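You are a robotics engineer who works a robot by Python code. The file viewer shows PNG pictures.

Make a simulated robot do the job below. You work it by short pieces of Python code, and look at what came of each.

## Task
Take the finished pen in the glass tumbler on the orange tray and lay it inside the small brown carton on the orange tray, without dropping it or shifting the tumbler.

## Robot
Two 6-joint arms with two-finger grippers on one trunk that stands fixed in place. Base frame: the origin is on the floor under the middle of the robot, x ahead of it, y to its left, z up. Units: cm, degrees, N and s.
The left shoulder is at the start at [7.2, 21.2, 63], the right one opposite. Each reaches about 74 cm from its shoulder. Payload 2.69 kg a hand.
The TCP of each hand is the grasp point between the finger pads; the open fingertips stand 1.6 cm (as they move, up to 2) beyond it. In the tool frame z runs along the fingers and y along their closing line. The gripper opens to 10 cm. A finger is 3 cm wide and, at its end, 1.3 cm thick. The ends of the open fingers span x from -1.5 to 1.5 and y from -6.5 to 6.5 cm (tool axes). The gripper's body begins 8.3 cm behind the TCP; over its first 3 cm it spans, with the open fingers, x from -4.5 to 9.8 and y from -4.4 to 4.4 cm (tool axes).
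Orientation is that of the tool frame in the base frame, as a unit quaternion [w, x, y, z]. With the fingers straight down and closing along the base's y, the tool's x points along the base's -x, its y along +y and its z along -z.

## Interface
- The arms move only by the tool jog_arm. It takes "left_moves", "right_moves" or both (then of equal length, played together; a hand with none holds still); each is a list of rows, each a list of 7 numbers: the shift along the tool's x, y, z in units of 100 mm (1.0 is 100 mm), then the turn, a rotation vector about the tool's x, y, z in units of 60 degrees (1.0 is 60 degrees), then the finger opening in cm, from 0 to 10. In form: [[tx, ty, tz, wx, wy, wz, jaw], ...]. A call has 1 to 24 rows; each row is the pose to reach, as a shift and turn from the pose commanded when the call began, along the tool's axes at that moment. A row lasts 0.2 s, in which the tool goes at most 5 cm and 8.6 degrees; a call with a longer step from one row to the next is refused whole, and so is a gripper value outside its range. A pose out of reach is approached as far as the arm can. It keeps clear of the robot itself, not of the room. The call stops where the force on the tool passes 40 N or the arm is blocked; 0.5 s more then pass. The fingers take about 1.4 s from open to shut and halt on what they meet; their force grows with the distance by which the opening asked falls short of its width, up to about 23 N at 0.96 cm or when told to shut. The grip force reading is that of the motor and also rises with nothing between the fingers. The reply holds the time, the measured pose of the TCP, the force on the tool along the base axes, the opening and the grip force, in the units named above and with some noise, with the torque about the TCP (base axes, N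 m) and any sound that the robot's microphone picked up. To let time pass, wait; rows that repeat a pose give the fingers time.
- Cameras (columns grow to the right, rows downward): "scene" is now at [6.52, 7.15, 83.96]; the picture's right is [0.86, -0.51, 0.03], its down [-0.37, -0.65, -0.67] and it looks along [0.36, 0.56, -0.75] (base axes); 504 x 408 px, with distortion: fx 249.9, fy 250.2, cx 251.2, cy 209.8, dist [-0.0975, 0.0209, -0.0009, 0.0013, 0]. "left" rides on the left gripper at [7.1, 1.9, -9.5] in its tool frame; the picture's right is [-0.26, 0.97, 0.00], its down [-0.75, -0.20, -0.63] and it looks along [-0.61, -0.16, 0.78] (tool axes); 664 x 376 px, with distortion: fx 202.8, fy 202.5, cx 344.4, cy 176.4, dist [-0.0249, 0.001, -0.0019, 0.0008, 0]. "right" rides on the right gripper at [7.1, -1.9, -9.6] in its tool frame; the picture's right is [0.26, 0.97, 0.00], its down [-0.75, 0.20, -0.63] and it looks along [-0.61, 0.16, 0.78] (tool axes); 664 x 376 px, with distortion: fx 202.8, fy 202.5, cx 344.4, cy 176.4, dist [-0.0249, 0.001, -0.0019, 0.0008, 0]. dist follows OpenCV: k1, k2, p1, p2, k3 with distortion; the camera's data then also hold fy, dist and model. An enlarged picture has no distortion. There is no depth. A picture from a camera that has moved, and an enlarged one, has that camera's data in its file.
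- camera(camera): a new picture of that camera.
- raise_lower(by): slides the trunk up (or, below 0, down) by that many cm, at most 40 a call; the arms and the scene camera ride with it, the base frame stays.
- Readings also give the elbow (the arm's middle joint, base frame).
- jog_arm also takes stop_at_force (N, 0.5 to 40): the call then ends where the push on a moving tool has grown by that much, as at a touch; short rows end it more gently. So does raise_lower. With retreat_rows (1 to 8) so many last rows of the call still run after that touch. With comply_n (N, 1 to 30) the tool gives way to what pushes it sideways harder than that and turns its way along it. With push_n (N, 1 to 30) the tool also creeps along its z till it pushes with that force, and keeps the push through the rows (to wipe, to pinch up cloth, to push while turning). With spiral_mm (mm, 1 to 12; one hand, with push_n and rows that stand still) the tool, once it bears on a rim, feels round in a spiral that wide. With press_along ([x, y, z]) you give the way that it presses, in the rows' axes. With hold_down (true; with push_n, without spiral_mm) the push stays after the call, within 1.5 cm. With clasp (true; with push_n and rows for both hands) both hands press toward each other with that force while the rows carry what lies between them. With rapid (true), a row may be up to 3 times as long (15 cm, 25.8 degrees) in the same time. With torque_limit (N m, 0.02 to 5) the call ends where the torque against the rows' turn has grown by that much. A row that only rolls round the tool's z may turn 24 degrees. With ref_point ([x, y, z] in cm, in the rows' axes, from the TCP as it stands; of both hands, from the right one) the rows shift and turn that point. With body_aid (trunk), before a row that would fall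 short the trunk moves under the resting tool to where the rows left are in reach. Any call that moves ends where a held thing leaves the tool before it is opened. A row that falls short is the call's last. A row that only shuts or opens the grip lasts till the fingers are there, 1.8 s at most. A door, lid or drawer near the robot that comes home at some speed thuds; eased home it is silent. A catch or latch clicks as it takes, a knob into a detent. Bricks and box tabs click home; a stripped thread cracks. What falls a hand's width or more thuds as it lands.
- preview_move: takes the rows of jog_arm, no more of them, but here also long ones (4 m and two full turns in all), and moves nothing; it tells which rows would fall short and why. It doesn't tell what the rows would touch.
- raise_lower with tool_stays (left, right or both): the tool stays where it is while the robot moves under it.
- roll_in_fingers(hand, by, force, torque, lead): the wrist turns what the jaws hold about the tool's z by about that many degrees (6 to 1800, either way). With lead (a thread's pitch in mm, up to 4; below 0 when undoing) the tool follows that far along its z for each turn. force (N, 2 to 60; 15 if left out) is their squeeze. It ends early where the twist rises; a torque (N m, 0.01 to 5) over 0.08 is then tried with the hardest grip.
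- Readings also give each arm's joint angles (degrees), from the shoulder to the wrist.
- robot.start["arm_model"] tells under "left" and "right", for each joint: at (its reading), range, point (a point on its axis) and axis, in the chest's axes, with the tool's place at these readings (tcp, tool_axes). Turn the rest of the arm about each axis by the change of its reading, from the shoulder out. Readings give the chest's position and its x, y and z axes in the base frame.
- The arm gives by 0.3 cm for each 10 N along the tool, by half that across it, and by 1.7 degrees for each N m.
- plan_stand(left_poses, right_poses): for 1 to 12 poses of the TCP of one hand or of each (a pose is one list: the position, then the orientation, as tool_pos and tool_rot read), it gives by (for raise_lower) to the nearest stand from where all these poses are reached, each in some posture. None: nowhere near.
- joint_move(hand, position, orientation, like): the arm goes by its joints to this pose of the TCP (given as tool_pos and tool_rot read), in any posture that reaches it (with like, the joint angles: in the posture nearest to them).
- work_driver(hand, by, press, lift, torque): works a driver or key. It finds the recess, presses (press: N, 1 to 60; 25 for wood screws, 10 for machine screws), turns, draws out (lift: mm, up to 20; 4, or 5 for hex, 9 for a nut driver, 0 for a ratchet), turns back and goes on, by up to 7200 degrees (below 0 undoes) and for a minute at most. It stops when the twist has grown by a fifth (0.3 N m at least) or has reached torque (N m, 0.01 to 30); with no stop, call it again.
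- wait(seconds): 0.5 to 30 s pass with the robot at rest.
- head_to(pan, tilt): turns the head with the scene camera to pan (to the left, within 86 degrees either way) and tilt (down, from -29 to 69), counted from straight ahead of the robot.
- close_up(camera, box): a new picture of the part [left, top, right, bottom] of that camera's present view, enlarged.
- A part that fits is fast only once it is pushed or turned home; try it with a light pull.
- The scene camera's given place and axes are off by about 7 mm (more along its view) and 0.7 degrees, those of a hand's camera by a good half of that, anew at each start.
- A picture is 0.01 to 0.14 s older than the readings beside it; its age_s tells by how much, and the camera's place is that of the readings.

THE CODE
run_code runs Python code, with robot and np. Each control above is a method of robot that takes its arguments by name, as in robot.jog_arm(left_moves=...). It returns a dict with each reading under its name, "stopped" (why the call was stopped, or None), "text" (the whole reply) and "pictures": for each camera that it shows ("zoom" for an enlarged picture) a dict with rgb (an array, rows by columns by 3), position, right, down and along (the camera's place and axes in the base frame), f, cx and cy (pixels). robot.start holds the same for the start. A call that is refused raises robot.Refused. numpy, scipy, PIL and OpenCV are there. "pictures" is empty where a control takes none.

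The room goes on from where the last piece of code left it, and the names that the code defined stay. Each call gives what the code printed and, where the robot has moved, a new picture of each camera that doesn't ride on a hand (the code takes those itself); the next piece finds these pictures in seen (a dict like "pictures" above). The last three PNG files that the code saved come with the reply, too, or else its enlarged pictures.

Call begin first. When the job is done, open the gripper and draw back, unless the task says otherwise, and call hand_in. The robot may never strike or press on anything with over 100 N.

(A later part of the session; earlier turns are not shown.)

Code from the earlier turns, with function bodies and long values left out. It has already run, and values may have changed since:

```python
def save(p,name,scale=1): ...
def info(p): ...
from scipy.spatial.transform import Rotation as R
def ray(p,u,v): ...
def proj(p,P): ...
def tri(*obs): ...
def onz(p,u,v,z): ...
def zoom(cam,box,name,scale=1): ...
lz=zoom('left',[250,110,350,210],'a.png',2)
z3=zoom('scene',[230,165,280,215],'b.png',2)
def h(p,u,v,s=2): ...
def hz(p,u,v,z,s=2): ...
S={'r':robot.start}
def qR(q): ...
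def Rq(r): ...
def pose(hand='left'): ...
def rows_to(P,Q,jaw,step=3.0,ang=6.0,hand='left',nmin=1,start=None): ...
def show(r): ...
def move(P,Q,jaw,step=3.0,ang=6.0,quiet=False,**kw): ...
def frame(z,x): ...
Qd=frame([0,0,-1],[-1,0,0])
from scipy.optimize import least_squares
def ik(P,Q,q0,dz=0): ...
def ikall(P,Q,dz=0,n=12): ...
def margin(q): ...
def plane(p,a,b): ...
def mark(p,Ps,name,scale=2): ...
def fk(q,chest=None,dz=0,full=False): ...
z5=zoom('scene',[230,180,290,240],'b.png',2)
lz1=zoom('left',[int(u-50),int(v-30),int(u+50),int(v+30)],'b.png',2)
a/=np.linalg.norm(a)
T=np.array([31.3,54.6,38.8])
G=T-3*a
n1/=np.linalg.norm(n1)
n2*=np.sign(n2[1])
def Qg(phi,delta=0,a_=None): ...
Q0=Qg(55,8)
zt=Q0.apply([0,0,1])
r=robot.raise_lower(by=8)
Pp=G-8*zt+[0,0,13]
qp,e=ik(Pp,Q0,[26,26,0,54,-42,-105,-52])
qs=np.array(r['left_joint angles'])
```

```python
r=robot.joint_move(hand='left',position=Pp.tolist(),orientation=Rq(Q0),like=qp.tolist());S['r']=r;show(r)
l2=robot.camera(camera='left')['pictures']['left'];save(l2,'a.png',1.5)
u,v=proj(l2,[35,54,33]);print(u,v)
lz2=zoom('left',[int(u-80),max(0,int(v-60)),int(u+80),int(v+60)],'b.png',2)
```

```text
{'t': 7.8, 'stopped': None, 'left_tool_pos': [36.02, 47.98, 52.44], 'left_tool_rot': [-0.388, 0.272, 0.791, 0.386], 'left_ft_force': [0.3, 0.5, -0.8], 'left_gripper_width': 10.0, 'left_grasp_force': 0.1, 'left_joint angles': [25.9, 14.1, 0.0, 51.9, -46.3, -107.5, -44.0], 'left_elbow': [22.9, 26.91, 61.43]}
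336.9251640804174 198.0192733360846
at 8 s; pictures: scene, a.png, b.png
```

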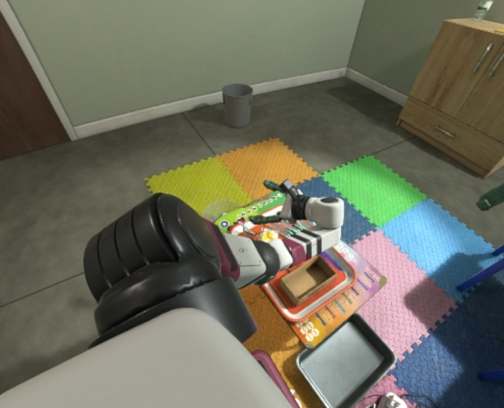

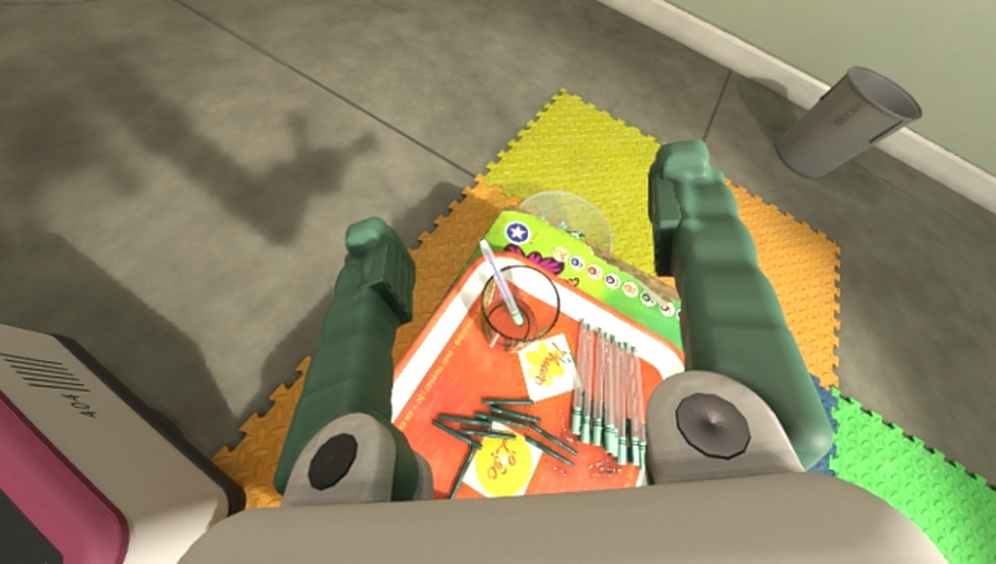

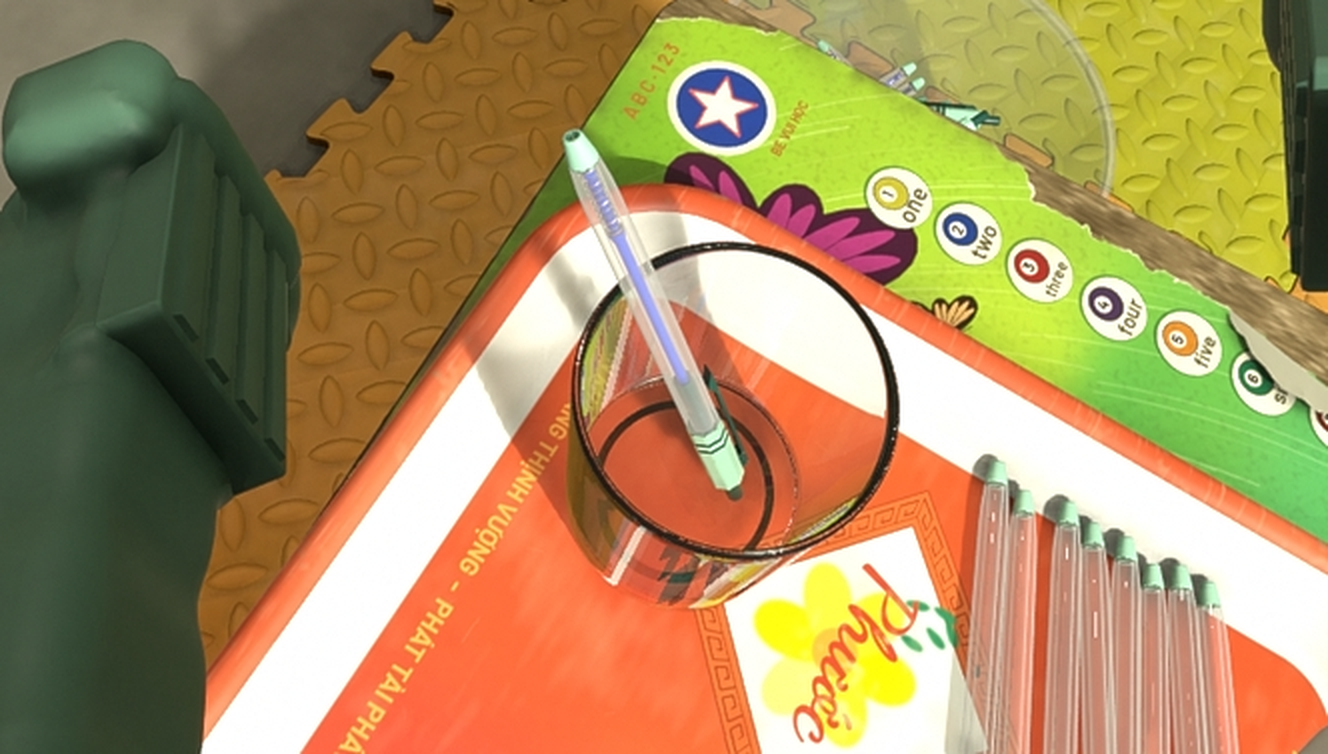

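```python
print('tip',tri(h(lz2,572,135),h(lz1,514,232)), tri(h(lz2,572,135),h(z3,188,130),h(z5,202,358)))
print('clip',tri(h(lz2,707,368),h(lz1,724,271)))
print('1',tri(h(lz2,889,192),h(lz,1042,187)))
print('5',tri(h(lz2,1180,338),h(lz,1157,473)))
def grip(w,n=1,**kw):
    r=robot.jog_arm(left_moves=[[0,0,0,0,0,0,w]]*n,**kw);S['r']=r;show(r);return r
grip(0.9,2)
lc=zoom('left',[270,60,430,260],'a.png',2)
p,q=pose()
mark(lc,[(p+q.apply([0,0,z]),c) for z,c in [(0,'red'),(1,'blue'),(2,'white'),(-1,'blue'),(-2,'white')]]+[(p+q.apply([1,0,z]),'yellow') for z in (-2,-1,0,1,2)],'a.png')
zs=zoom('scene',[240,170,330,240],'b.png',2)
mark(zs,[(p+q.apply([0,0,z]),c) for z,c in [(0,'red'),(1,'blue'),(2,'white'),(-1,'blue'),(-2,'white')]],'b.png')
grip(4,2)
```

```text
tip (array([30.4 , 55.01, 38.89]), [0.32, 0.32]) (array([31.08, 54.4 , 39.69]), [0.35, 0.23, 0.14])
clip (array([35.22, 55.31, 30.95]), [0.4, 0.4])
1 (array([36.96, 67.5 , 24.71]), [0.39, 0.39])
5 (array([48.45, 68.61, 24.49]), [0.48, 0.48])
{'t': 9.6, 'stopped': None, 'left_tool_pos': [35.97, 47.99, 52.4], 'left_tool_rot': [-0.388, 0.275, 0.79, 0.387], 'left_ft_force': [-0.6, 0.7, -0.4], 'left_gripper_width': 0.95, 'left_grasp_force': 0.0, 'left_joint angles': [25.7, 14.0, 0.0, 52.0, -46.6, -107.3, -44.3], 'left_elbow': [22.94, 26.87, 61.06]}
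  > left joints allow a turn about the tool's z of: [120.0, -220.0]
{'t': 10.8, 'stopped': None, 'left_tool_pos': [35.99, 47.99, 52.4], 'left_tool_rot': [-0.386, 0.273, 0.793, 0.385], 'left_ft_force': [-0.1, 0.1, -0.4], 'left_gripper_width': 3.95, 'left_grasp_force': 0.1, 'left_joint angles': [25.8, 14.1, 0.0, 52.0, -46.2, -107.5, -44.2], 'left_elbow': [22.57, 26.75, 61.41]}
  > left joints allow a turn about the tool's z of: [120.0, -220.0]
at 11 s; pictures: scene, a.png, b.png
```

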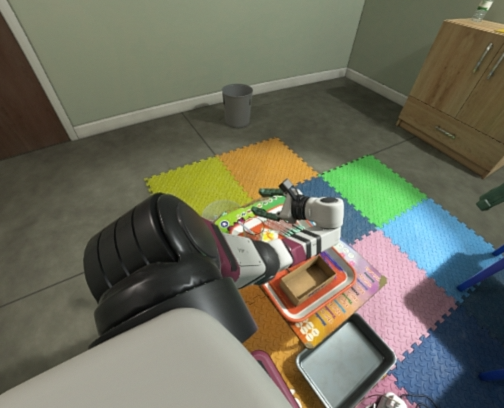

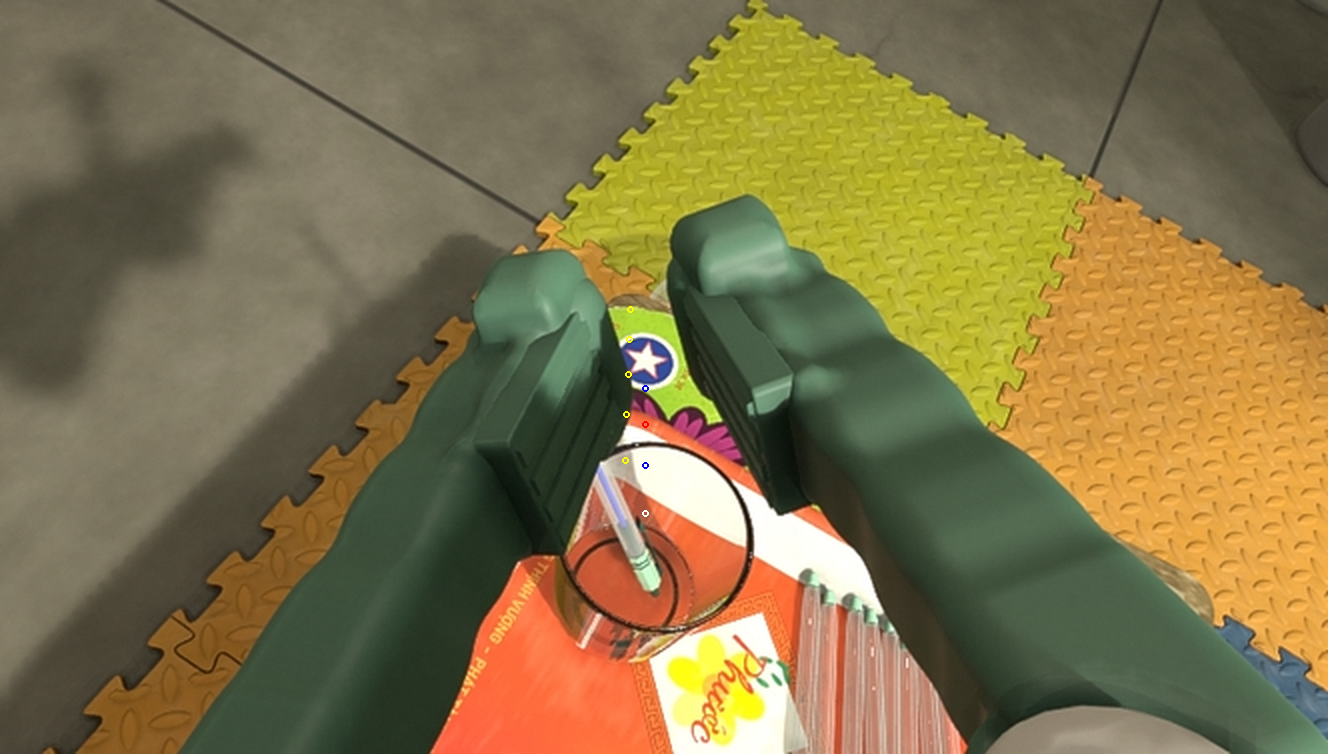

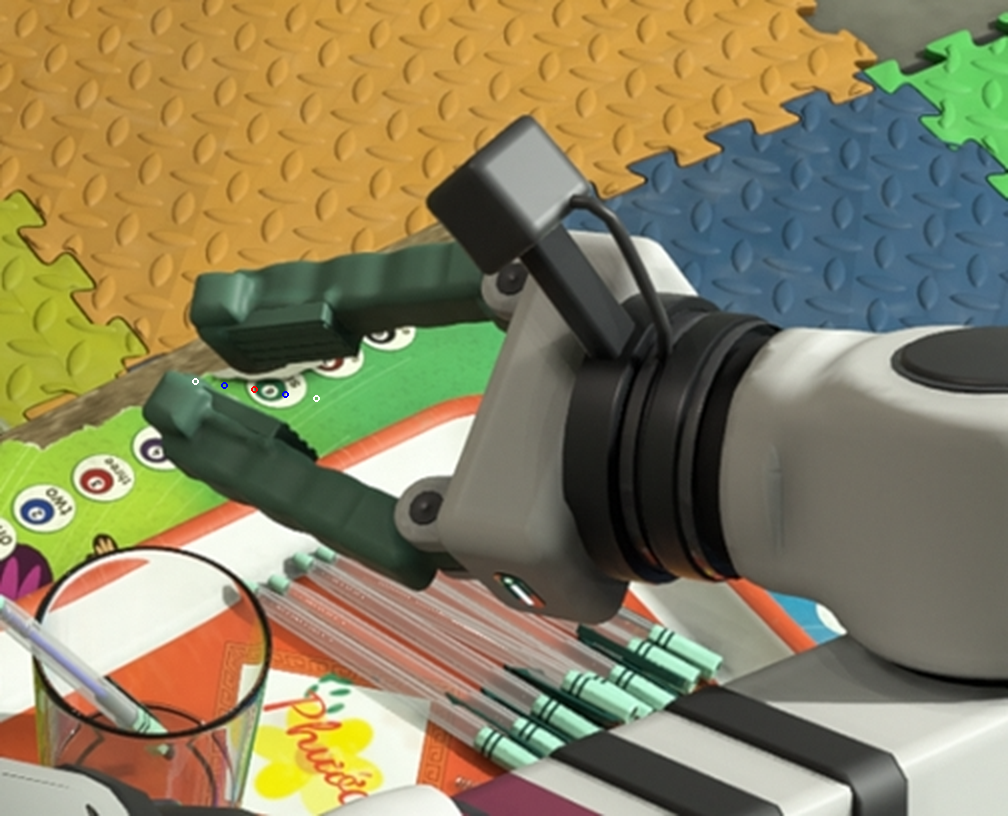

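```python
grip(0,3)
r=robot.wait(seconds=0.6);S['r']=r;show(r)
lc=zoom('left',[300,110,400,220],'a.png',2);print(info(lc))
p,q=pose()
mark(lc,[(p+q.apply([0,0,z]),c) for z,c in [(0,'red'),(1,'blue'),(2,'white'),(-1,'blue'),(-2,'white')]]+[(p+q.apply([1,0,z]),'yellow') for z in (-2,-1,0,1,2)],'a.png')
zs=zoom('scene',[245,185,295,225],'b.png',2)
mark(zs,[(p+q.apply([0,0,z]),c) for z,c in [(0,'red'),(1,'blue'),(2,'white'),(-1,'blue'),(-2,'white')]],'b.png')
```

```text
{'t': 12.4, 'stopped': None, 'left_tool_pos': [36.03, 47.96, 52.42], 'left_tool_rot': [-0.389, 0.272, 0.792, 0.384], 'left_ft_force': [1.2, 0.1, -1.1], 'left_gripper_width': 0.0, 'left_grasp_force': 21.9, 'left_joint angles': [26.2, 14.1, 0.0, 51.5, -46.1, -107.6, -44.0], 'left_elbow': [22.91, 26.83, 61.42]}
  > left joints allow a turn about the tool's z of: [120.0, -220.0]
{'t': 13.0, 'stopped': None, 'left_tool_pos': [36.04, 47.97, 52.42], 'left_tool_rot': [-0.389, 0.272, 0.792, 0.384], 'left_ft_force': [0.4, -0.8, 0.2], 'left_gripper_width': 0.0, 'left_grasp_force': 22.0, 'left_joint angles': [26.2, 14.1, 0.0, 51.5, -46.1, -107.6, -44.0], 'left_elbow': [22.91, 26.83, 61.42]}
{'position': [37.34, 42.3, 62.92], 'right': [0.8462, 0.5049, 0.1704], 'down': [0.5231, -0.7261, -0.4462], 'along': [-0.1016, 0.4667, -0.8786], 'f': 691.4, 'cx': 312.8, 'cy': 227.1, 'age_s': 0.124}
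at 13 s; pictures: scene, a.png, b.png
```

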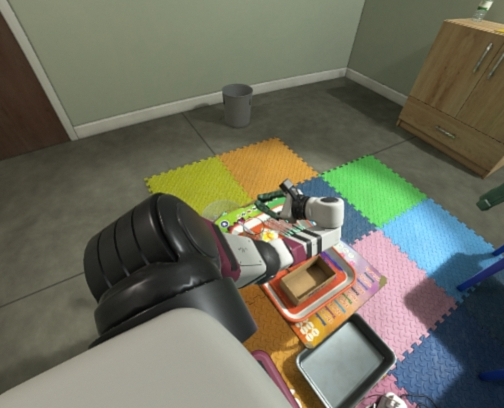

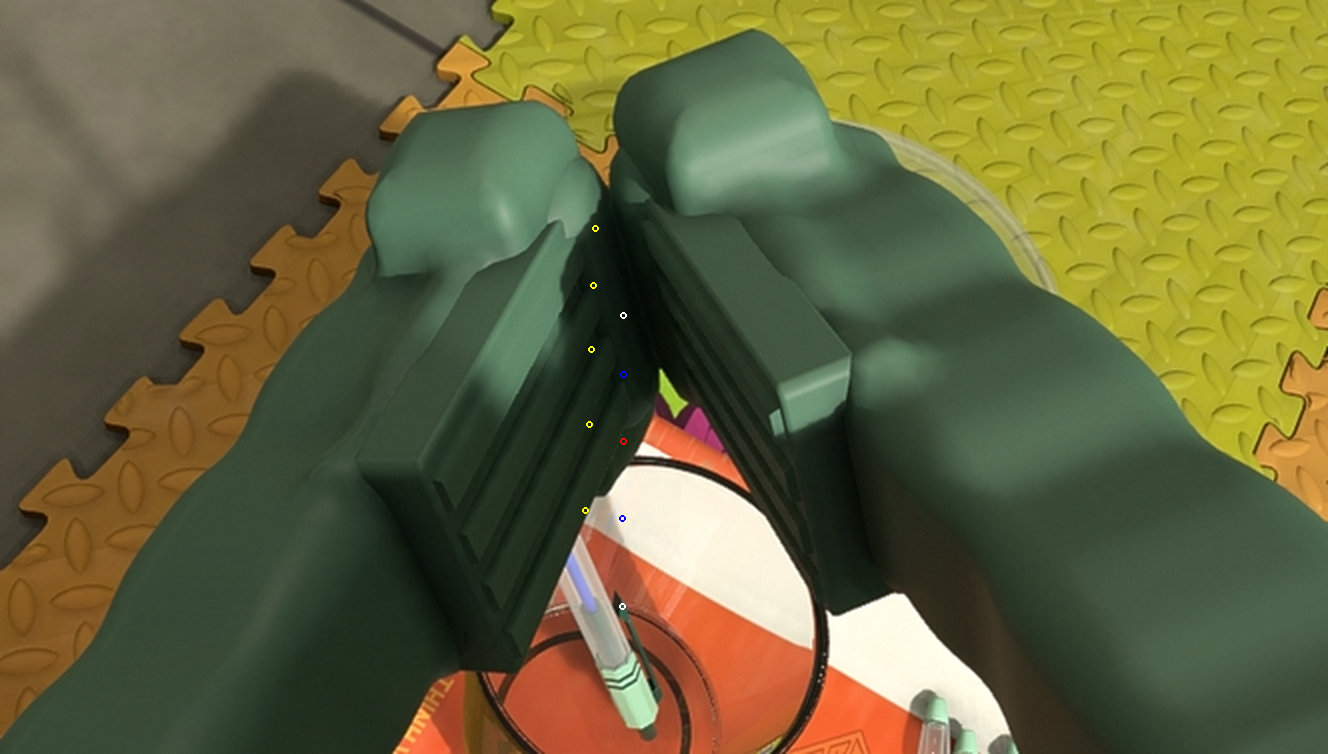

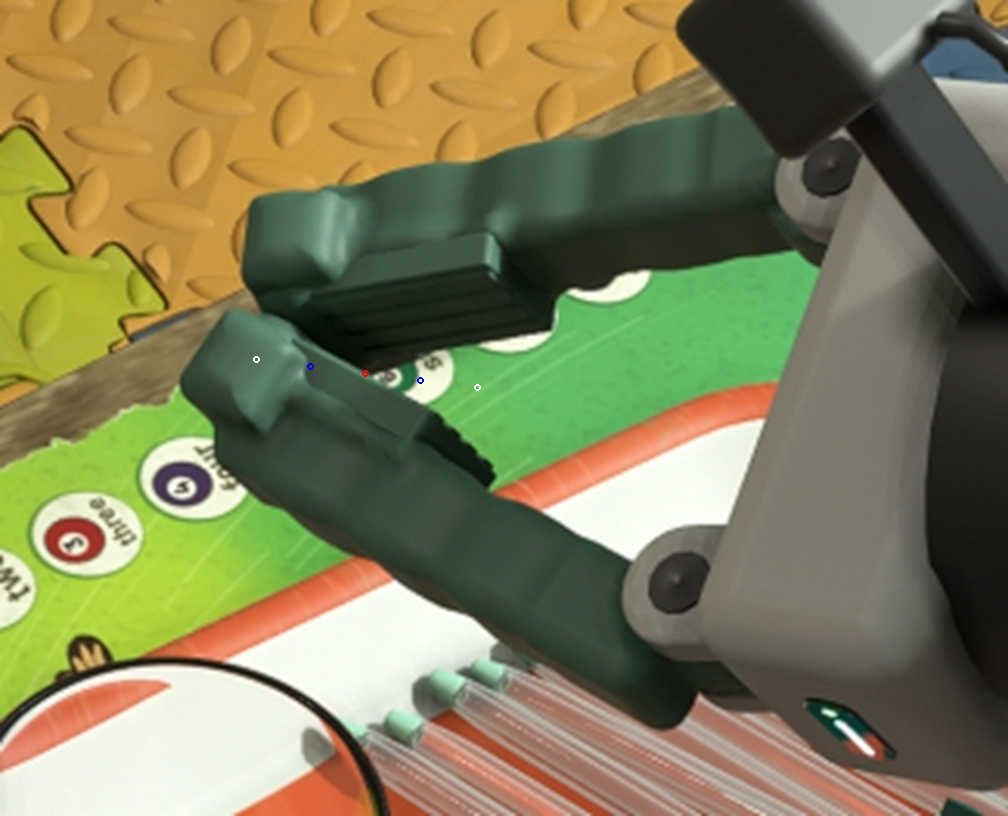

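```python
def toolcam(pic,p,q):
    d=dict(pic);d['position']=q.inv().apply(np.array(pic['position'])-p)
    for k in('right','down','along'): d[k]=q.inv().apply(pic[k])
    return d
p,q=pose();tc=toolcam(lc,p,q);print(info(tc))
def onplane(pic,u,v,ax,val,s=2):
    o,d=ray(*h(pic,u,v,s));return np.round(o+d*(val-o[ax])/d[ax],2)
for n,(u,v),x in [('L rear top',(420,468),.95),('R rear top',(785,402),.95),('L rear bot',(520,668),-.95),('R rear bot',(830,612),-.95),('L front top',(560,222),.95),('R front top',(650,203),.95),('contact top',(610,190),.95),('contact bot',(660,372),-.95),('L tip',(540,102),1.3),('R tip',(625,85),1.3)]:
    print(n,onplane(tc,u,v,0,x))
grip(4,2)
```

```text
{'position': [7.1999, 1.9541, -9.4038], 'right': [-0.2576, 0.9663, 0.0007], 'down': [-0.7514, -0.1999, -0.6288], 'along': [-0.6074, -0.1626, 0.7776], 'f': 691.4, 'cx': 312.8, 'cy': 227.1, 'age_s': 0.124}
L rear top [ 0.95 -1.39 -1.04]
R rear top [ 0.95  1.5  -1.17]
L rear bot [-0.95 -1.15 -1.52]
R rear bot [-0.95  1.48 -1.53]
L front top [ 0.95 -0.38  2.38]
R front top [0.95 0.51 2.33]
contact top [0.95 0.11 2.78]
contact bot [-0.95  0.14  2.28]
L tip [ 1.3  -0.58  4.44]
R tip [1.3  0.36 4.33]
{'t': 14.4, 'stopped': None, 'left_tool_pos': [36.07, 48.0, 52.44], 'left_tool_rot': [-0.389, 0.275, 0.791, 0.385], 'left_ft_force': [-0.6, 0.1, 0.2], 'left_gripper_width': 3.99, 'left_grasp_force': 0.1, 'left_joint angles': [26.1, 14.1, 0.0, 51.6, -46.3, -107.4, -44.3], 'left_elbow': [22.68, 27.09, 61.37]}
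  > left joints allow a turn about the tool's z of: [120.0, -220.0]
at 14 s; pictures: scene
```

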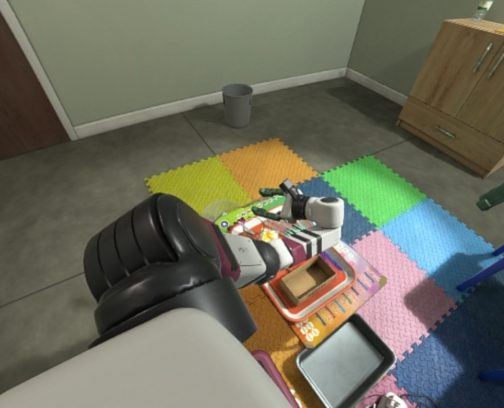

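```python
POSE={'lz':(np.array(robot.start['left_tool_pos']),qR(robot.start['left_tool_rot']))}
zs2=zoom('scene',[220,185,290,255],'c.png',2)
r=robot.raise_lower(by=-11);S['r']=r;show(r)
l3=robot.camera(camera='left')['pictures']['left']
u,v=proj(l3,[34,54,34]);print(u,v)
lz3=zoom('left',[int(u-120),max(0,int(v-85)),int(u+120),int(v+85)],'a.png',2)
zs3=zoom('scene',[215,165,305,235],'b.png',2)
```

```text
{'t': 16.3, 'stopped': None, 'left_tool_pos': [35.99, 48.08, 41.44], 'left_tool_rot': [-0.388, 0.274, 0.791, 0.386], 'left_ft_force': [-0.1, 0.5, 0.1], 'left_gripper_width': 3.99, 'left_grasp_force': 0.0, 'left_joint angles': [24.8, 14.2, 0.0, 54.1, -46.7, -108.1, -45.2], 'left_elbow': [22.34, 27.06, 49.7]}
343.6209775661829 155.20961034673522
at 16 s; pictures: scene, c.png, a.png, b.png
```

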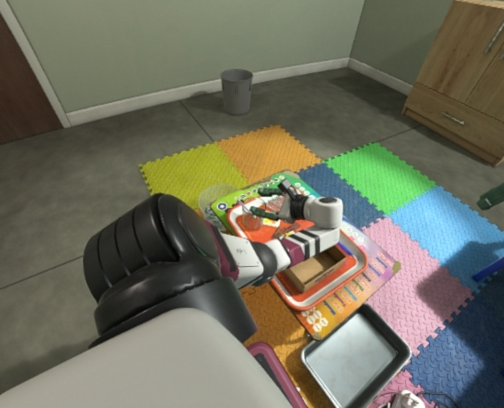

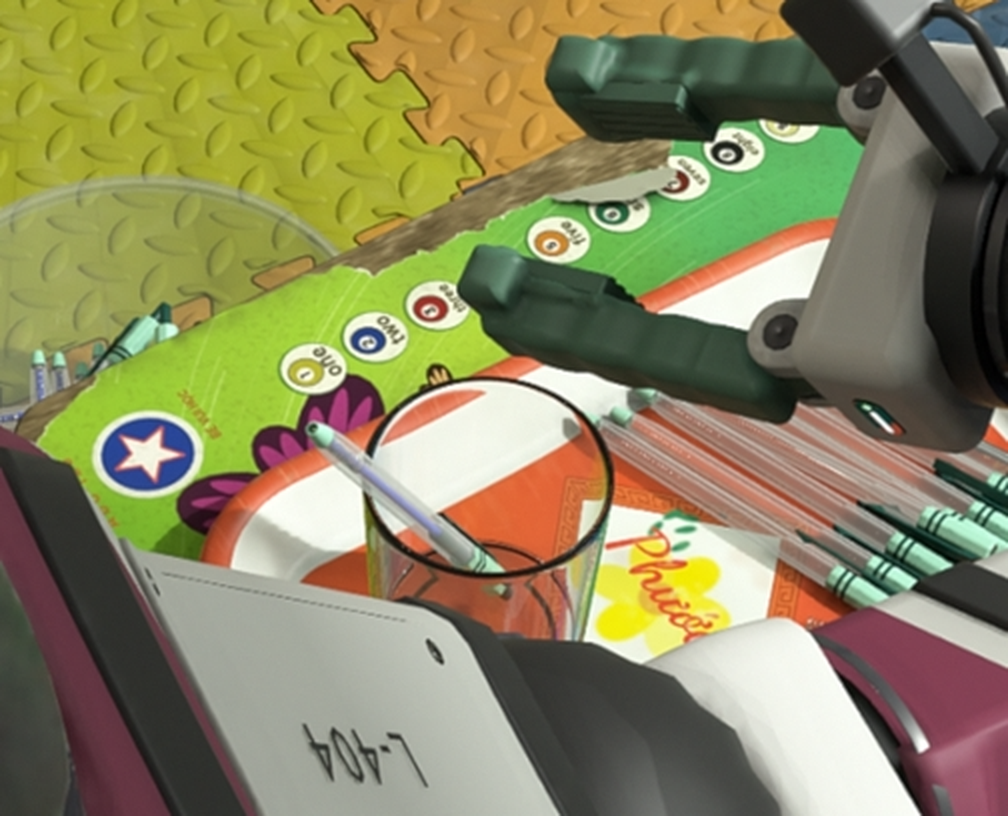

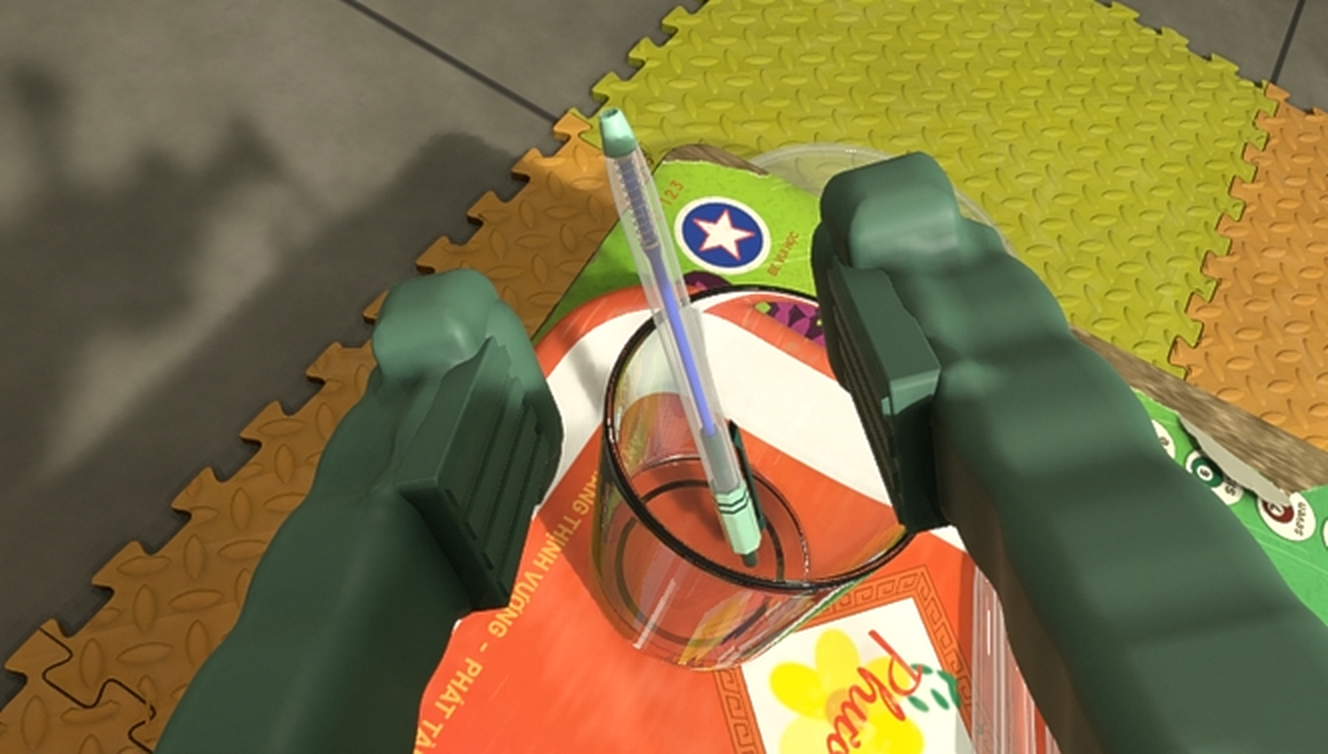

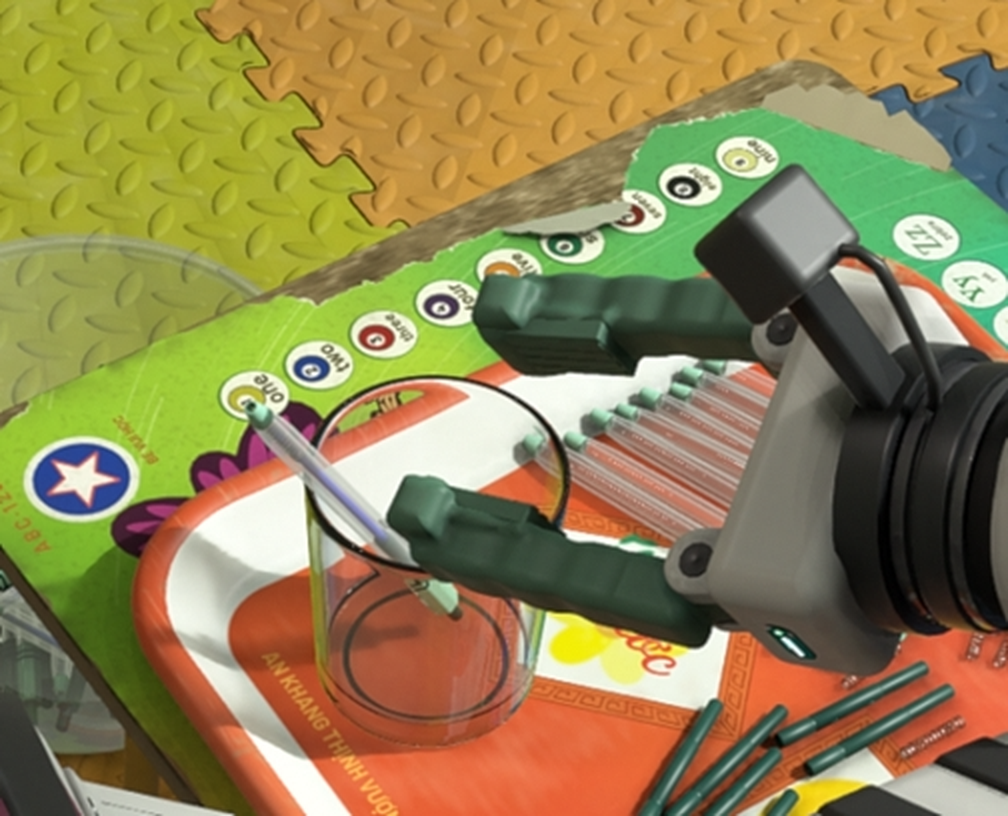

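```python
POSE['lz3']=pose()
views={'lz':(lz,'L'),'lz1':(lz1,'L'),'lz2':(lz2,'L'),'lz3':(lz3,'L'),'z3':(z3,'S'),'z5':(z5,'S'),'zs2':(zs2,'S'),'zs3':(zs3,'S')}
obs={'lz':{'1':(1042,187),'2':(1070,265),'3':(1098,337),'4':(1127,412),'5':(1157,473),'8':(1222,645),'9':(1241,698),'sA':(713,622-1000)},
'lz1':{'tip':(514,232),'clip':(724,271),'kA':(157,301),'kB':(190,301)},
'lz2':{'tip':(572,135),'clip':(707,368),'bot':(735,494),'star':(722,107),'1':(889,192),'2':(958,230),'3':(1029,267),'4':(1103,303),'5':(1180,338)},
'lz3':{'tip':(610,112),'clip':(731,423),'bot':(751,560),'star':(722,234),'pRt':(890,386),'pRb':(905,531),'pLt':(437,483)},
'z3':{'tip':(188,130),'clip':(414,355),'1':(180,216),'2':(292,172),'4':(499,79),'5':(595,34)},
'z5':{'tip':(202,358),'clip':(364,484),'1':(192,331),'2':(269,293),'3':(348,255),'4':(426,217),'5':(498,179),'8':(714,73),'9':(781,38)},
'zs2':{'tip':(313,429),'star':(148,453),'1':(305,373),'2':(367,341),'3':(431,308),'5':(551,244),'8':(727,153)},
'zs3':{'tip':(250,406),'star':(81,478),'2':(311,369),'3':(376,338),'4':(441,306),'8':(683,188),'9':(740,160),'pRt':(606,343),'pRb':(635,373),'pLt':(535,508)}}
del obs['lz']['sA'],obs['lz1']['kA'],obs['lz1']['kB']
def corr(pic,x):
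    M=np.array([pic['right'],pic['down'],pic['along']],float).T
    d=dict(pic);d['position']=np.array(pic['position'])+M@x[:3]
    M2=M@R.from_rotvec(x[3:6],degrees=True).as_matrix()
    d['right'],d['down'],d['along']=M2.T
    return d
def BA(views,obs,verbose=True):
    names=sorted({n for o in obs.values() for n in o});vn=list(views)
    P0=[tri(*[h(views[v][0],*obs[v][n]) for v in vn if n in obs[v]])[0] for n in names]
    def unpack(x):
        c={'L':x[:6],'S':x[6:12]};pv=x[12:12+6*len(vn)].reshape(-1,6);P=x[12+6*len(vn):].reshape(-1,3);return c,pv,P
    def f(x):
        c,pv,P=unpack(x);res=[c['L']/[.25,.25,.35,.3,.3,.3],c['S']/[.4,.4,.7,.5,.5,.5]]
        for i,v in enumerate(vn):
            pic,t=views[v];res.append(pv[i]/([.06]*3+[.17]*3 if t=='L' else [.03]*3+[.04]*3))
            pc=corr(pic,c[t]+pv[i])
            for n,uv in obs[v].items():
                res.append((proj(pc,P[names.index(n)])-np.array(h(pic,*uv)[1:]))/1.0)
        return np.concatenate(res)
    s=least_squares(f,np.r_[np.zeros(12+6*len(vn)),np.ravel(P0)],loss='soft_l1')
    c,pv,P=unpack(s.x);sd=np.sqrt(np.diag(np.linalg.inv(s.jac.T@s.jac)))
    if verbose:
        print('cost',s.cost,len(s.fun));print({k:v.round(2) for k,v in c.items()},sd[:12].round(2));print(pv.round(2))
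        for n,p_,s_ in zip(names,P,unpack(sd)[2]):print(n,p_.round(2),s_.round(2))
    return c,dict(zip(vn,pv)),dict(zip(names,P))
CAL,PV,PT=BA(views,obs)
p,q=pose()
for n in ('pRt','pRb','pLt','tip','clip','bot'):print(n,q.inv().apply(PT[n]-p).round(2))
print(np.linalg.norm(PT['tip']-PT['bot']))
```

```text
cost 16.892913243316706 174
{'L': array([-0.16,  0.54,  0.57, -0.22,  0.07, -0.14]), 'S': array([ 0.  , -0.11, -0.16, -0.35, -0.07, -0.18])} [0.28 0.23 0.31 0.2  0.23 0.26 0.31 0.29 0.48 0.19 0.18 0.27]
[[ 0.02  0.01  0.01  0.01  0.08  0.02]
 [ 0.    0.01  0.   -0.22 -0.02 -0.  ]
 [ 0.02  0.    0.    0.04 -0.   -0.  ]
 [-0.05 -0.   -0.    0.03 -0.03 -0.06]
 [-0.   -0.    0.    0.   -0.    0.  ]
 [-0.   -0.   -0.    0.01  0.    0.  ]
 [ 0.    0.    0.   -0.01  0.   -0.  ]
 [ 0.    0.    0.   -0.01 -0.   -0.01]]
1 [37.46 67.03 24.65] [0.32 0.34 0.27]
2 [40.23 67.21 24.62] [0.33 0.34 0.28]
3 [43.04 67.45 24.61] [0.34 0.35 0.29]
4 [45.93 67.71 24.63] [0.36 0.36 0.29]
5 [48.8  68.17 24.48] [0.37 0.36 0.3 ]
8 [57.39 68.9  24.46] [0.43 0.39 0.34]
9 [60.16 69.11 24.58] [0.46 0.4  0.36]
bot [38.27 53.77 26.94] [0.31 0.43 0.8 ]
clip [35.85 54.76 31.34] [0.3  0.31 0.27]
pLt [34.34 45.2  42.14] [0.28 0.29 0.27]
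pRb [38.98 47.52 42.59] [0.31 0.35 0.41]
pRt [37.9  47.66 44.4 ] [0.29 0.31 0.3 ]
star [30.82 66.42 24.69] [0.3  0.37 0.31]
tip [31.11 54.45 39.01] [0.28 0.3  0.24]
pRt [ 1.34  2.35 -2.3 ]
pRb [-0.76  2.34 -2.12]
pLt [ 1.09 -2.52 -1.99]
tip [ 1.53 -1.03  8.18]
clip [-7.37 -0.43  9.61]
bot [-12.46  -0.96   9.58]
14.057805242162374
at 16 s; pictures: none, as the robot has not moved
```

```python
def C(v): return corr(views[v][0],CAL[views[v][1]]+PV[v])
tc=toolcam(corr(lc,CAL['L']),np.array([36.04,47.97,52.42]),qR([-0.389,0.272,0.792,0.384]))
for n,(u,v),x in [('L rear top',(420,468),1.1),('R rear top',(785,402),1.1),('L rear bot',(520,668),-1.0),('R rear bot',(830,612),-1.0),('L front top',(560,222),1.1),('R front top',(650,203),1.1),('contact top',(610,190),1.1),('contact bot',(660,372),-1.0),('L tip',(540,102),1.6)]:
    print(n,onplane(tc,u,v,0,x))
T=PT['tip']
lines={'lz2':[(683,380),(735,494)],'lz3':[(709,432),(742,540)],'z3':[(403,385)],'z5':[(355,505)],'zs3':[(385,538)],'zs2':[(437,533)],'lz1':[(720,270)]}
N=[]
for v,ps in lines.items():
    for uv in ps:
        o,d=ray(*h(C(v),*uv));n=np.cross(T-o,d);N.append(n/np.linalg.norm(n))
N=np.array(N);a=np.linalg.svd(N)[2][-1];a*=np.sign(a[2]);print(a,np.degrees(N@a).round(1),np.degrees(np.arccos(a[2])))
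for v,uv in (('lz2',(735,496)),('lz3',(751,562)),('z3',(527,532)),('z5',(444,594))):
    o,d=ray(*h(C(v),*uv));s=np.linalg.lstsq(np.c_[-a,-d],o-T,rcond=None)[0];print(v,s[0],T-a*s[0])
rim={'lz2':[(576,385),(897,410),(730,245),(750,555)],'lz3':[(606,410),(730,288),(800,587),(660,535)],'z5':[(269,430),(576,430),(420,314),(420,548)],'lz1':[(462,370),(875,410),(650,204),(700,573)]}
def f(x):
    return [np.linalg.norm(onz(*h(C(v),*uv),x[2])[:2]-x[:2])-x[3] for v,ps in rim.items() for uv in ps]
s=least_squares(f,[36.7,54,33.8,3.8],diff_step=1e-2);RIM=s.x;print(RIM,np.round(s.fun,2))
print('pen at rim height',T-a*(T[2]-RIM[2])/a[2],(T[2]-RIM[2])/a[2])
```

```text
L rear top [ 1.1  -1.26 -2.15]
R rear top [ 1.1   1.22 -2.25]
L rear bot [-1.   -1.23 -2.12]
R rear bot [-1.    1.17 -2.11]
L front top [ 1.1  -0.4   0.77]
R front top [1.1  0.37 0.73]
contact top [1.1  0.03 1.11]
contact bot [-1.   -0.06  1.35]
L tip [ 1.6  -0.49  2.05]
[-0.488355    0.03077392  0.87210226] [-0.  -0.1 -0.2 -0.1  0.5  0.2 -0.2  0.1  0.4] 29.29613719525251
lz2 14.783529220325162 [38.32579898 53.99810925 26.12209031]
lz3 14.696218642595644 [38.28316043 54.00079614 26.19823406]
z3 14.757324143649493 [38.3130016  53.99891568 26.14494382]
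z5 14.635966862167239 [38.25373617 54.00265032 26.25077978]
[36.91155862 53.64060051 34.00683361  3.91906477] [ 0.01  0.   -0.04  0.02  0.03  0.03  0.02  0.09 -0.07 -0.06  0.02 -0.09
 -0.04  0.    0.07  0.  ]
pen at rim height [33.91054405 54.27633857 34.00683361] 5.742452703145255
at 16 s; pictures: none, as the robot has not moved
```

```python
th=np.linspace(0,2*np.pi,360);rimP=np.c_[RIM[0]+RIM[3]*np.cos(th),RIM[1]+RIM[3]*np.sin(th),np.full(360,RIM[2]+.05)]
def clear(P,Q,w):
    X=Q.inv().apply(rimP-P);out=[]
    for s in (-1,1):
        lo=np.array([-1.55,w/2,0.5]);hi=np.array([1.55,w/2+1.5,2.0])
        Y=X*[1,s,1];d1=np.linalg.norm(np.maximum(0,np.maximum(lo-Y,Y-hi)),axis=1).min()
        lo=np.array([-1.2,w/2,-8]);hi=np.array([1.2,4.4,0.5])
        d2=np.linalg.norm(np.maximum(0,np.maximum(lo-Y,Y-hi)),axis=1).min();out+= [round(d1,2),round(d2,2)]
    return out
qn=S['r']['left_joint angles']
for phi in (45,50,55,60):
  for s in (2.7,3.0,3.3):
    Q=Qg(phi,0);P=T-s*a-1.1*Q.apply([0,0,1])
    q1,e1=ik(P,Q,qn);q2,e2=ik(P-4*Q.apply([0,0,1]),Q,qn)
    print(phi,s,clear(P,Q,3),q1.round(),round(e1,2),q2.round(),round(e2,2),'wrist',(P-20.5*Q.apply([0,0,1])).round(1))
```

```text
45 2.7 [np.float64(1.07), np.float64(1.42), np.float64(1.46), np.float64(2.52)] [ 41.  20.   0.   3. -38. -90. -25.] 0.26 [ 45.  17.   0.   3. -38. -94. -25.] 0.3 wrist [44.8 38.3 44.1]
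45 3.0 [np.float64(0.77), np.float64(1.13), np.float64(1.2), np.float64(2.35)] [ 41.  20.   0.   3. -38. -89. -25.] 0.44 [ 45.  17.   0.   3. -38. -93. -25.] 0.48 wrist [44.9 38.3 43.9]
45 3.3 [np.float64(0.48), np.float64(0.83), np.float64(0.95), np.float64(2.21)] [ 41.  19.   0.   3. -38. -89. -25.] 0.63 [ 45.  17.   0.   3. -38. -93. -25.] 0.66 wrist [45.1 38.3 43.6]
50 2.7 [np.float64(1.07), np.float64(1.42), np.float64(1.53), np.float64(2.58)] [ 33.  19.   0.  19. -42. -94. -29.] 0.0 [ 36.  16.   0.  20. -43. -99. -30.] 0.0 wrist [43.5 37.1 43.5]
50 3.0 [np.float64(0.78), np.float64(1.12), np.float64(1.28), np.float64(2.42)] [ 35.  19.   0.  14. -42. -92. -27.] 0.0 [ 37.  16.   0.  16. -43. -97. -28.] 0.0 wrist [43.6 37.1 43.2]
50 3.3 [np.float64(0.49), np.float64(0.83), np.float64(1.05), np.float64(2.28)] [ 40.  18.   0.   4. -42. -88. -23.] 0.0 [ 40.  15.   0.  10. -43. -95. -25.] 0.0 wrist [43.8 37.1 42.9]
55 2.7 [np.float64(1.08), np.float64(1.42), np.float64(1.61), np.float64(2.63)] [ 28.  18.   0.  28. -47. -95. -31.] 0.0 [  30.   14.    0.   30.  -49. -100.  -32.] 0.0 wrist [42.1 36.  42.7]
55 3.0 [np.float64(0.79), np.float64(1.13), np.float64(1.37), np.float64(2.48)] [ 29.  18.   0.  25. -47. -94. -30.] 0.0 [ 31.  14.   0.  28. -49. -99. -31.] 0.0 wrist [42.2 36.  42.5]
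55 3.3 [np.float64(0.51), np.float64(0.84), np.float64(1.15), np.float64(2.35)] [ 30.  17.   0.  22. -47. -93. -29.] 0.0 [ 32.  14.   0.  25. -48. -98. -30.] 0.0 wrist [42.4 36.  42.2]
60 2.7 [np.float64(1.1), np.float64(1.44), np.float64(1.69), np.float64(2.67)] [ 23.  17.   0.  34. -52. -94. -32.] 0.0 [ 25.  13.   0.  36. -54. -99. -34.] 0.0 wrist [40.6 35.1 41.9]
60 3.0 [np.float64(0.82), np.float64(1.14), np.float64(1.47), np.float64(2.52)] [ 24.  17.   0.  31. -52. -93. -31.] 0.0 [ 26.  13.   0.  34. -54. -98. -33.] 0.0 wrist [40.8 35.1 41.7]
60 3.3 [np.float64(0.56), np.float64(0.86), np.float64(1.27), np.float64(2.4)] [ 25.  17.   0.  29. -52. -92. -30.] 0.0 [ 26.  13.   0.  32. -54. -97. -32.] 0.0 wrist [40.9 35.1 41.4]
at 16 s; pictures: none, as the robot has not moved
```

```python
r=robot.raise_lower(by=-2);S['r']=r
QG=Qg(55,0);zt=QG.apply([0,0,1]);PG=T-2.8*a-1.1*zt
print(PG,robot.preview_move(left_moves=rows_to(PG-3.5*zt,QG,3))['text'])
r=move(PG-3.5*zt,QG,3,step=1.0,ang=2)
def look(tag,pts=()):
    global views
    p,q=pose();POSE[tag]=(p,q)
    pl=zoom('left',[270,70,420,220],'a.png',2)
    sc=robot.camera(camera='scene')['pictures']['scene']
    u,v=proj(sc,p+q.apply([0,0,1]))
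    ps=zoom('scene',[int(u-25),int(v-20),int(u+25),int(v+20)],'b.png',2)
    mark(corr(pl,CAL['L']),pts,'a.png');mark(corr(ps,CAL['S']),pts,'b.png')
    return pl,ps
pl4,ps4=look('4',[(T-s*a,'red') for s in (0,2.8,5.7)])
p,q=pose();print([q.inv().apply(T-s*a-p).round(2) for s in (0,2.8,5.7)])
```

```text
[32.96606359 53.43300092 36.88168424] every row is in reach
{'t': 18.4, 'stopped': None, 'left_tool_pos': [34.52, 50.42, 37.88], 'left_tool_rot': [-0.434, 0.257, 0.758, 0.414], 'left_ft_force': [1.0, -0.5, -0.3], 'left_gripper_width': 3.0, 'left_grasp_force': 0.1, 'left_joint angles': [25.8, 15.4, 0.0, 40.8, -49.6, -103.6, -38.3], 'left_elbow': [22.78, 27.6, 48.18]}
  > left joints allow a turn about the tool's z of: [130.0, -210.0]
[array([2.79, 0.02, 4.63]), array([-0.01,  0.01,  4.63]), array([-2.91,  0.  ,  4.64])]
at 18 s; pictures: scene, a.png, b.png
```

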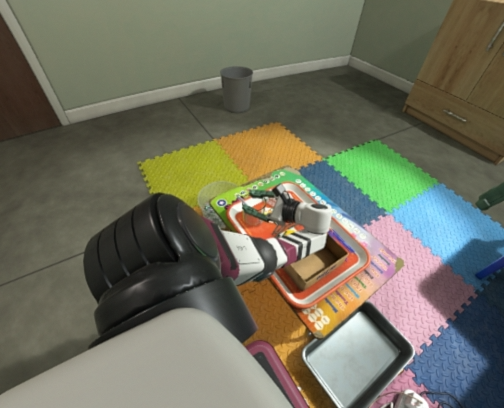

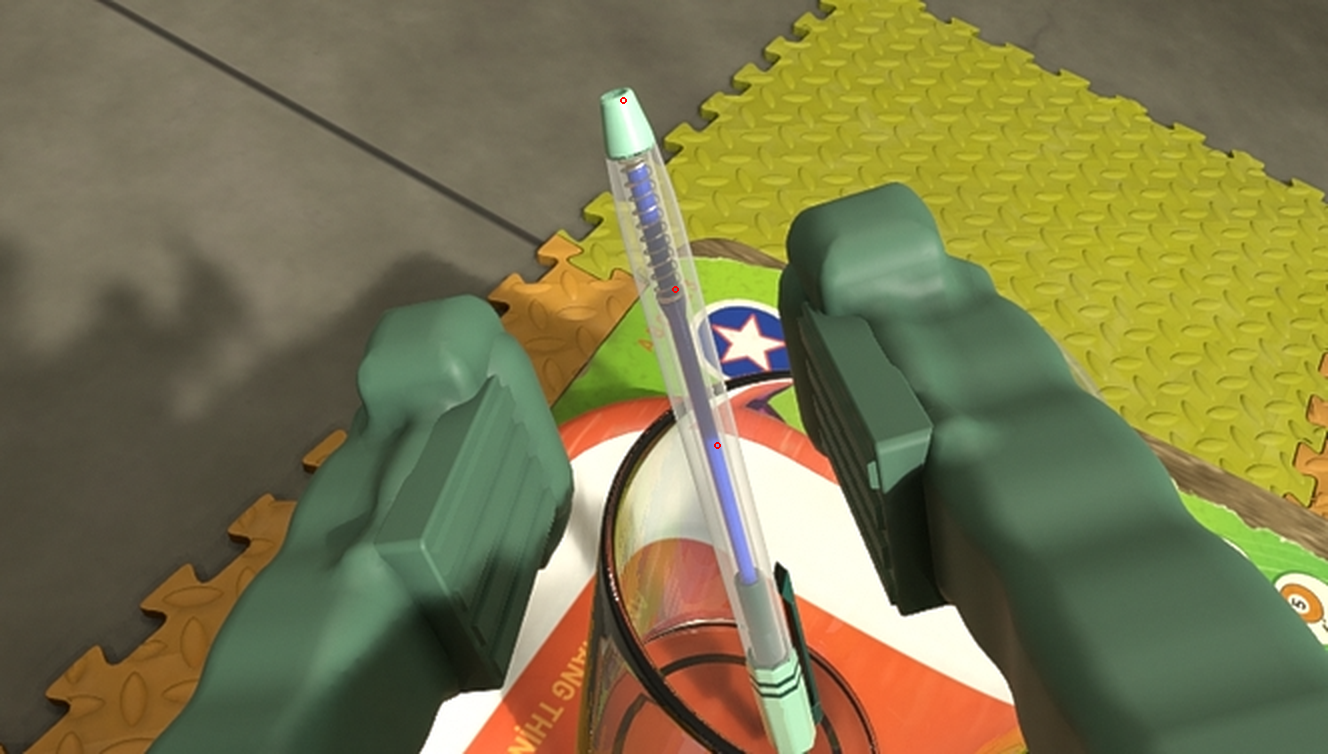

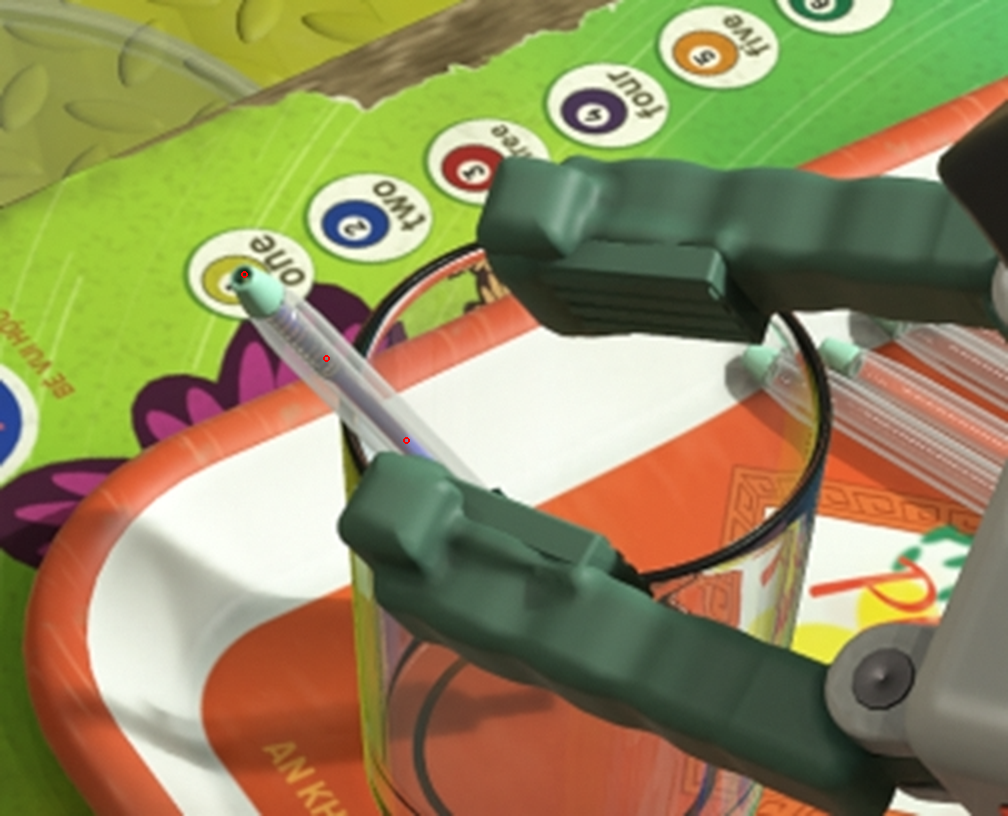

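```python
PG=PG-0.04*QG.apply([0,1,0])
r=move(PG,QG,3,step=0.5,ang=2,stop_at_force=4)
pl5,ps5=look('5',[(T-s*a,'red') for s in (0,2.8,5.7)])
p,q=pose();print([q.inv().apply(T-s*a-p).round(2) for s in (0,2.8,5.7)])
```

```text
{'t': 20.4, 'stopped': None, 'left_tool_pos': [33.08, 53.48, 36.81], 'left_tool_rot': [-0.436, 0.256, 0.759, 0.41], 'left_ft_force': [0.3, -0.5, -0.2], 'left_gripper_width': 3.0, 'left_grasp_force': 0.0, 'left_joint angles': [24.2, 18.5, 0.0, 38.9, -47.2, -99.7, -37.4], 'left_elbow': [21.79, 29.12, 48.31]}
  > left joints allow a turn about the tool's z of: [130.0, -210.0]
[array([ 2.92, -0.07,  1.09]), array([ 0.12, -0.07,  1.09]), array([-2.78, -0.08,  1.09])]
at 20 s; pictures: scene, a.png, b.png
```

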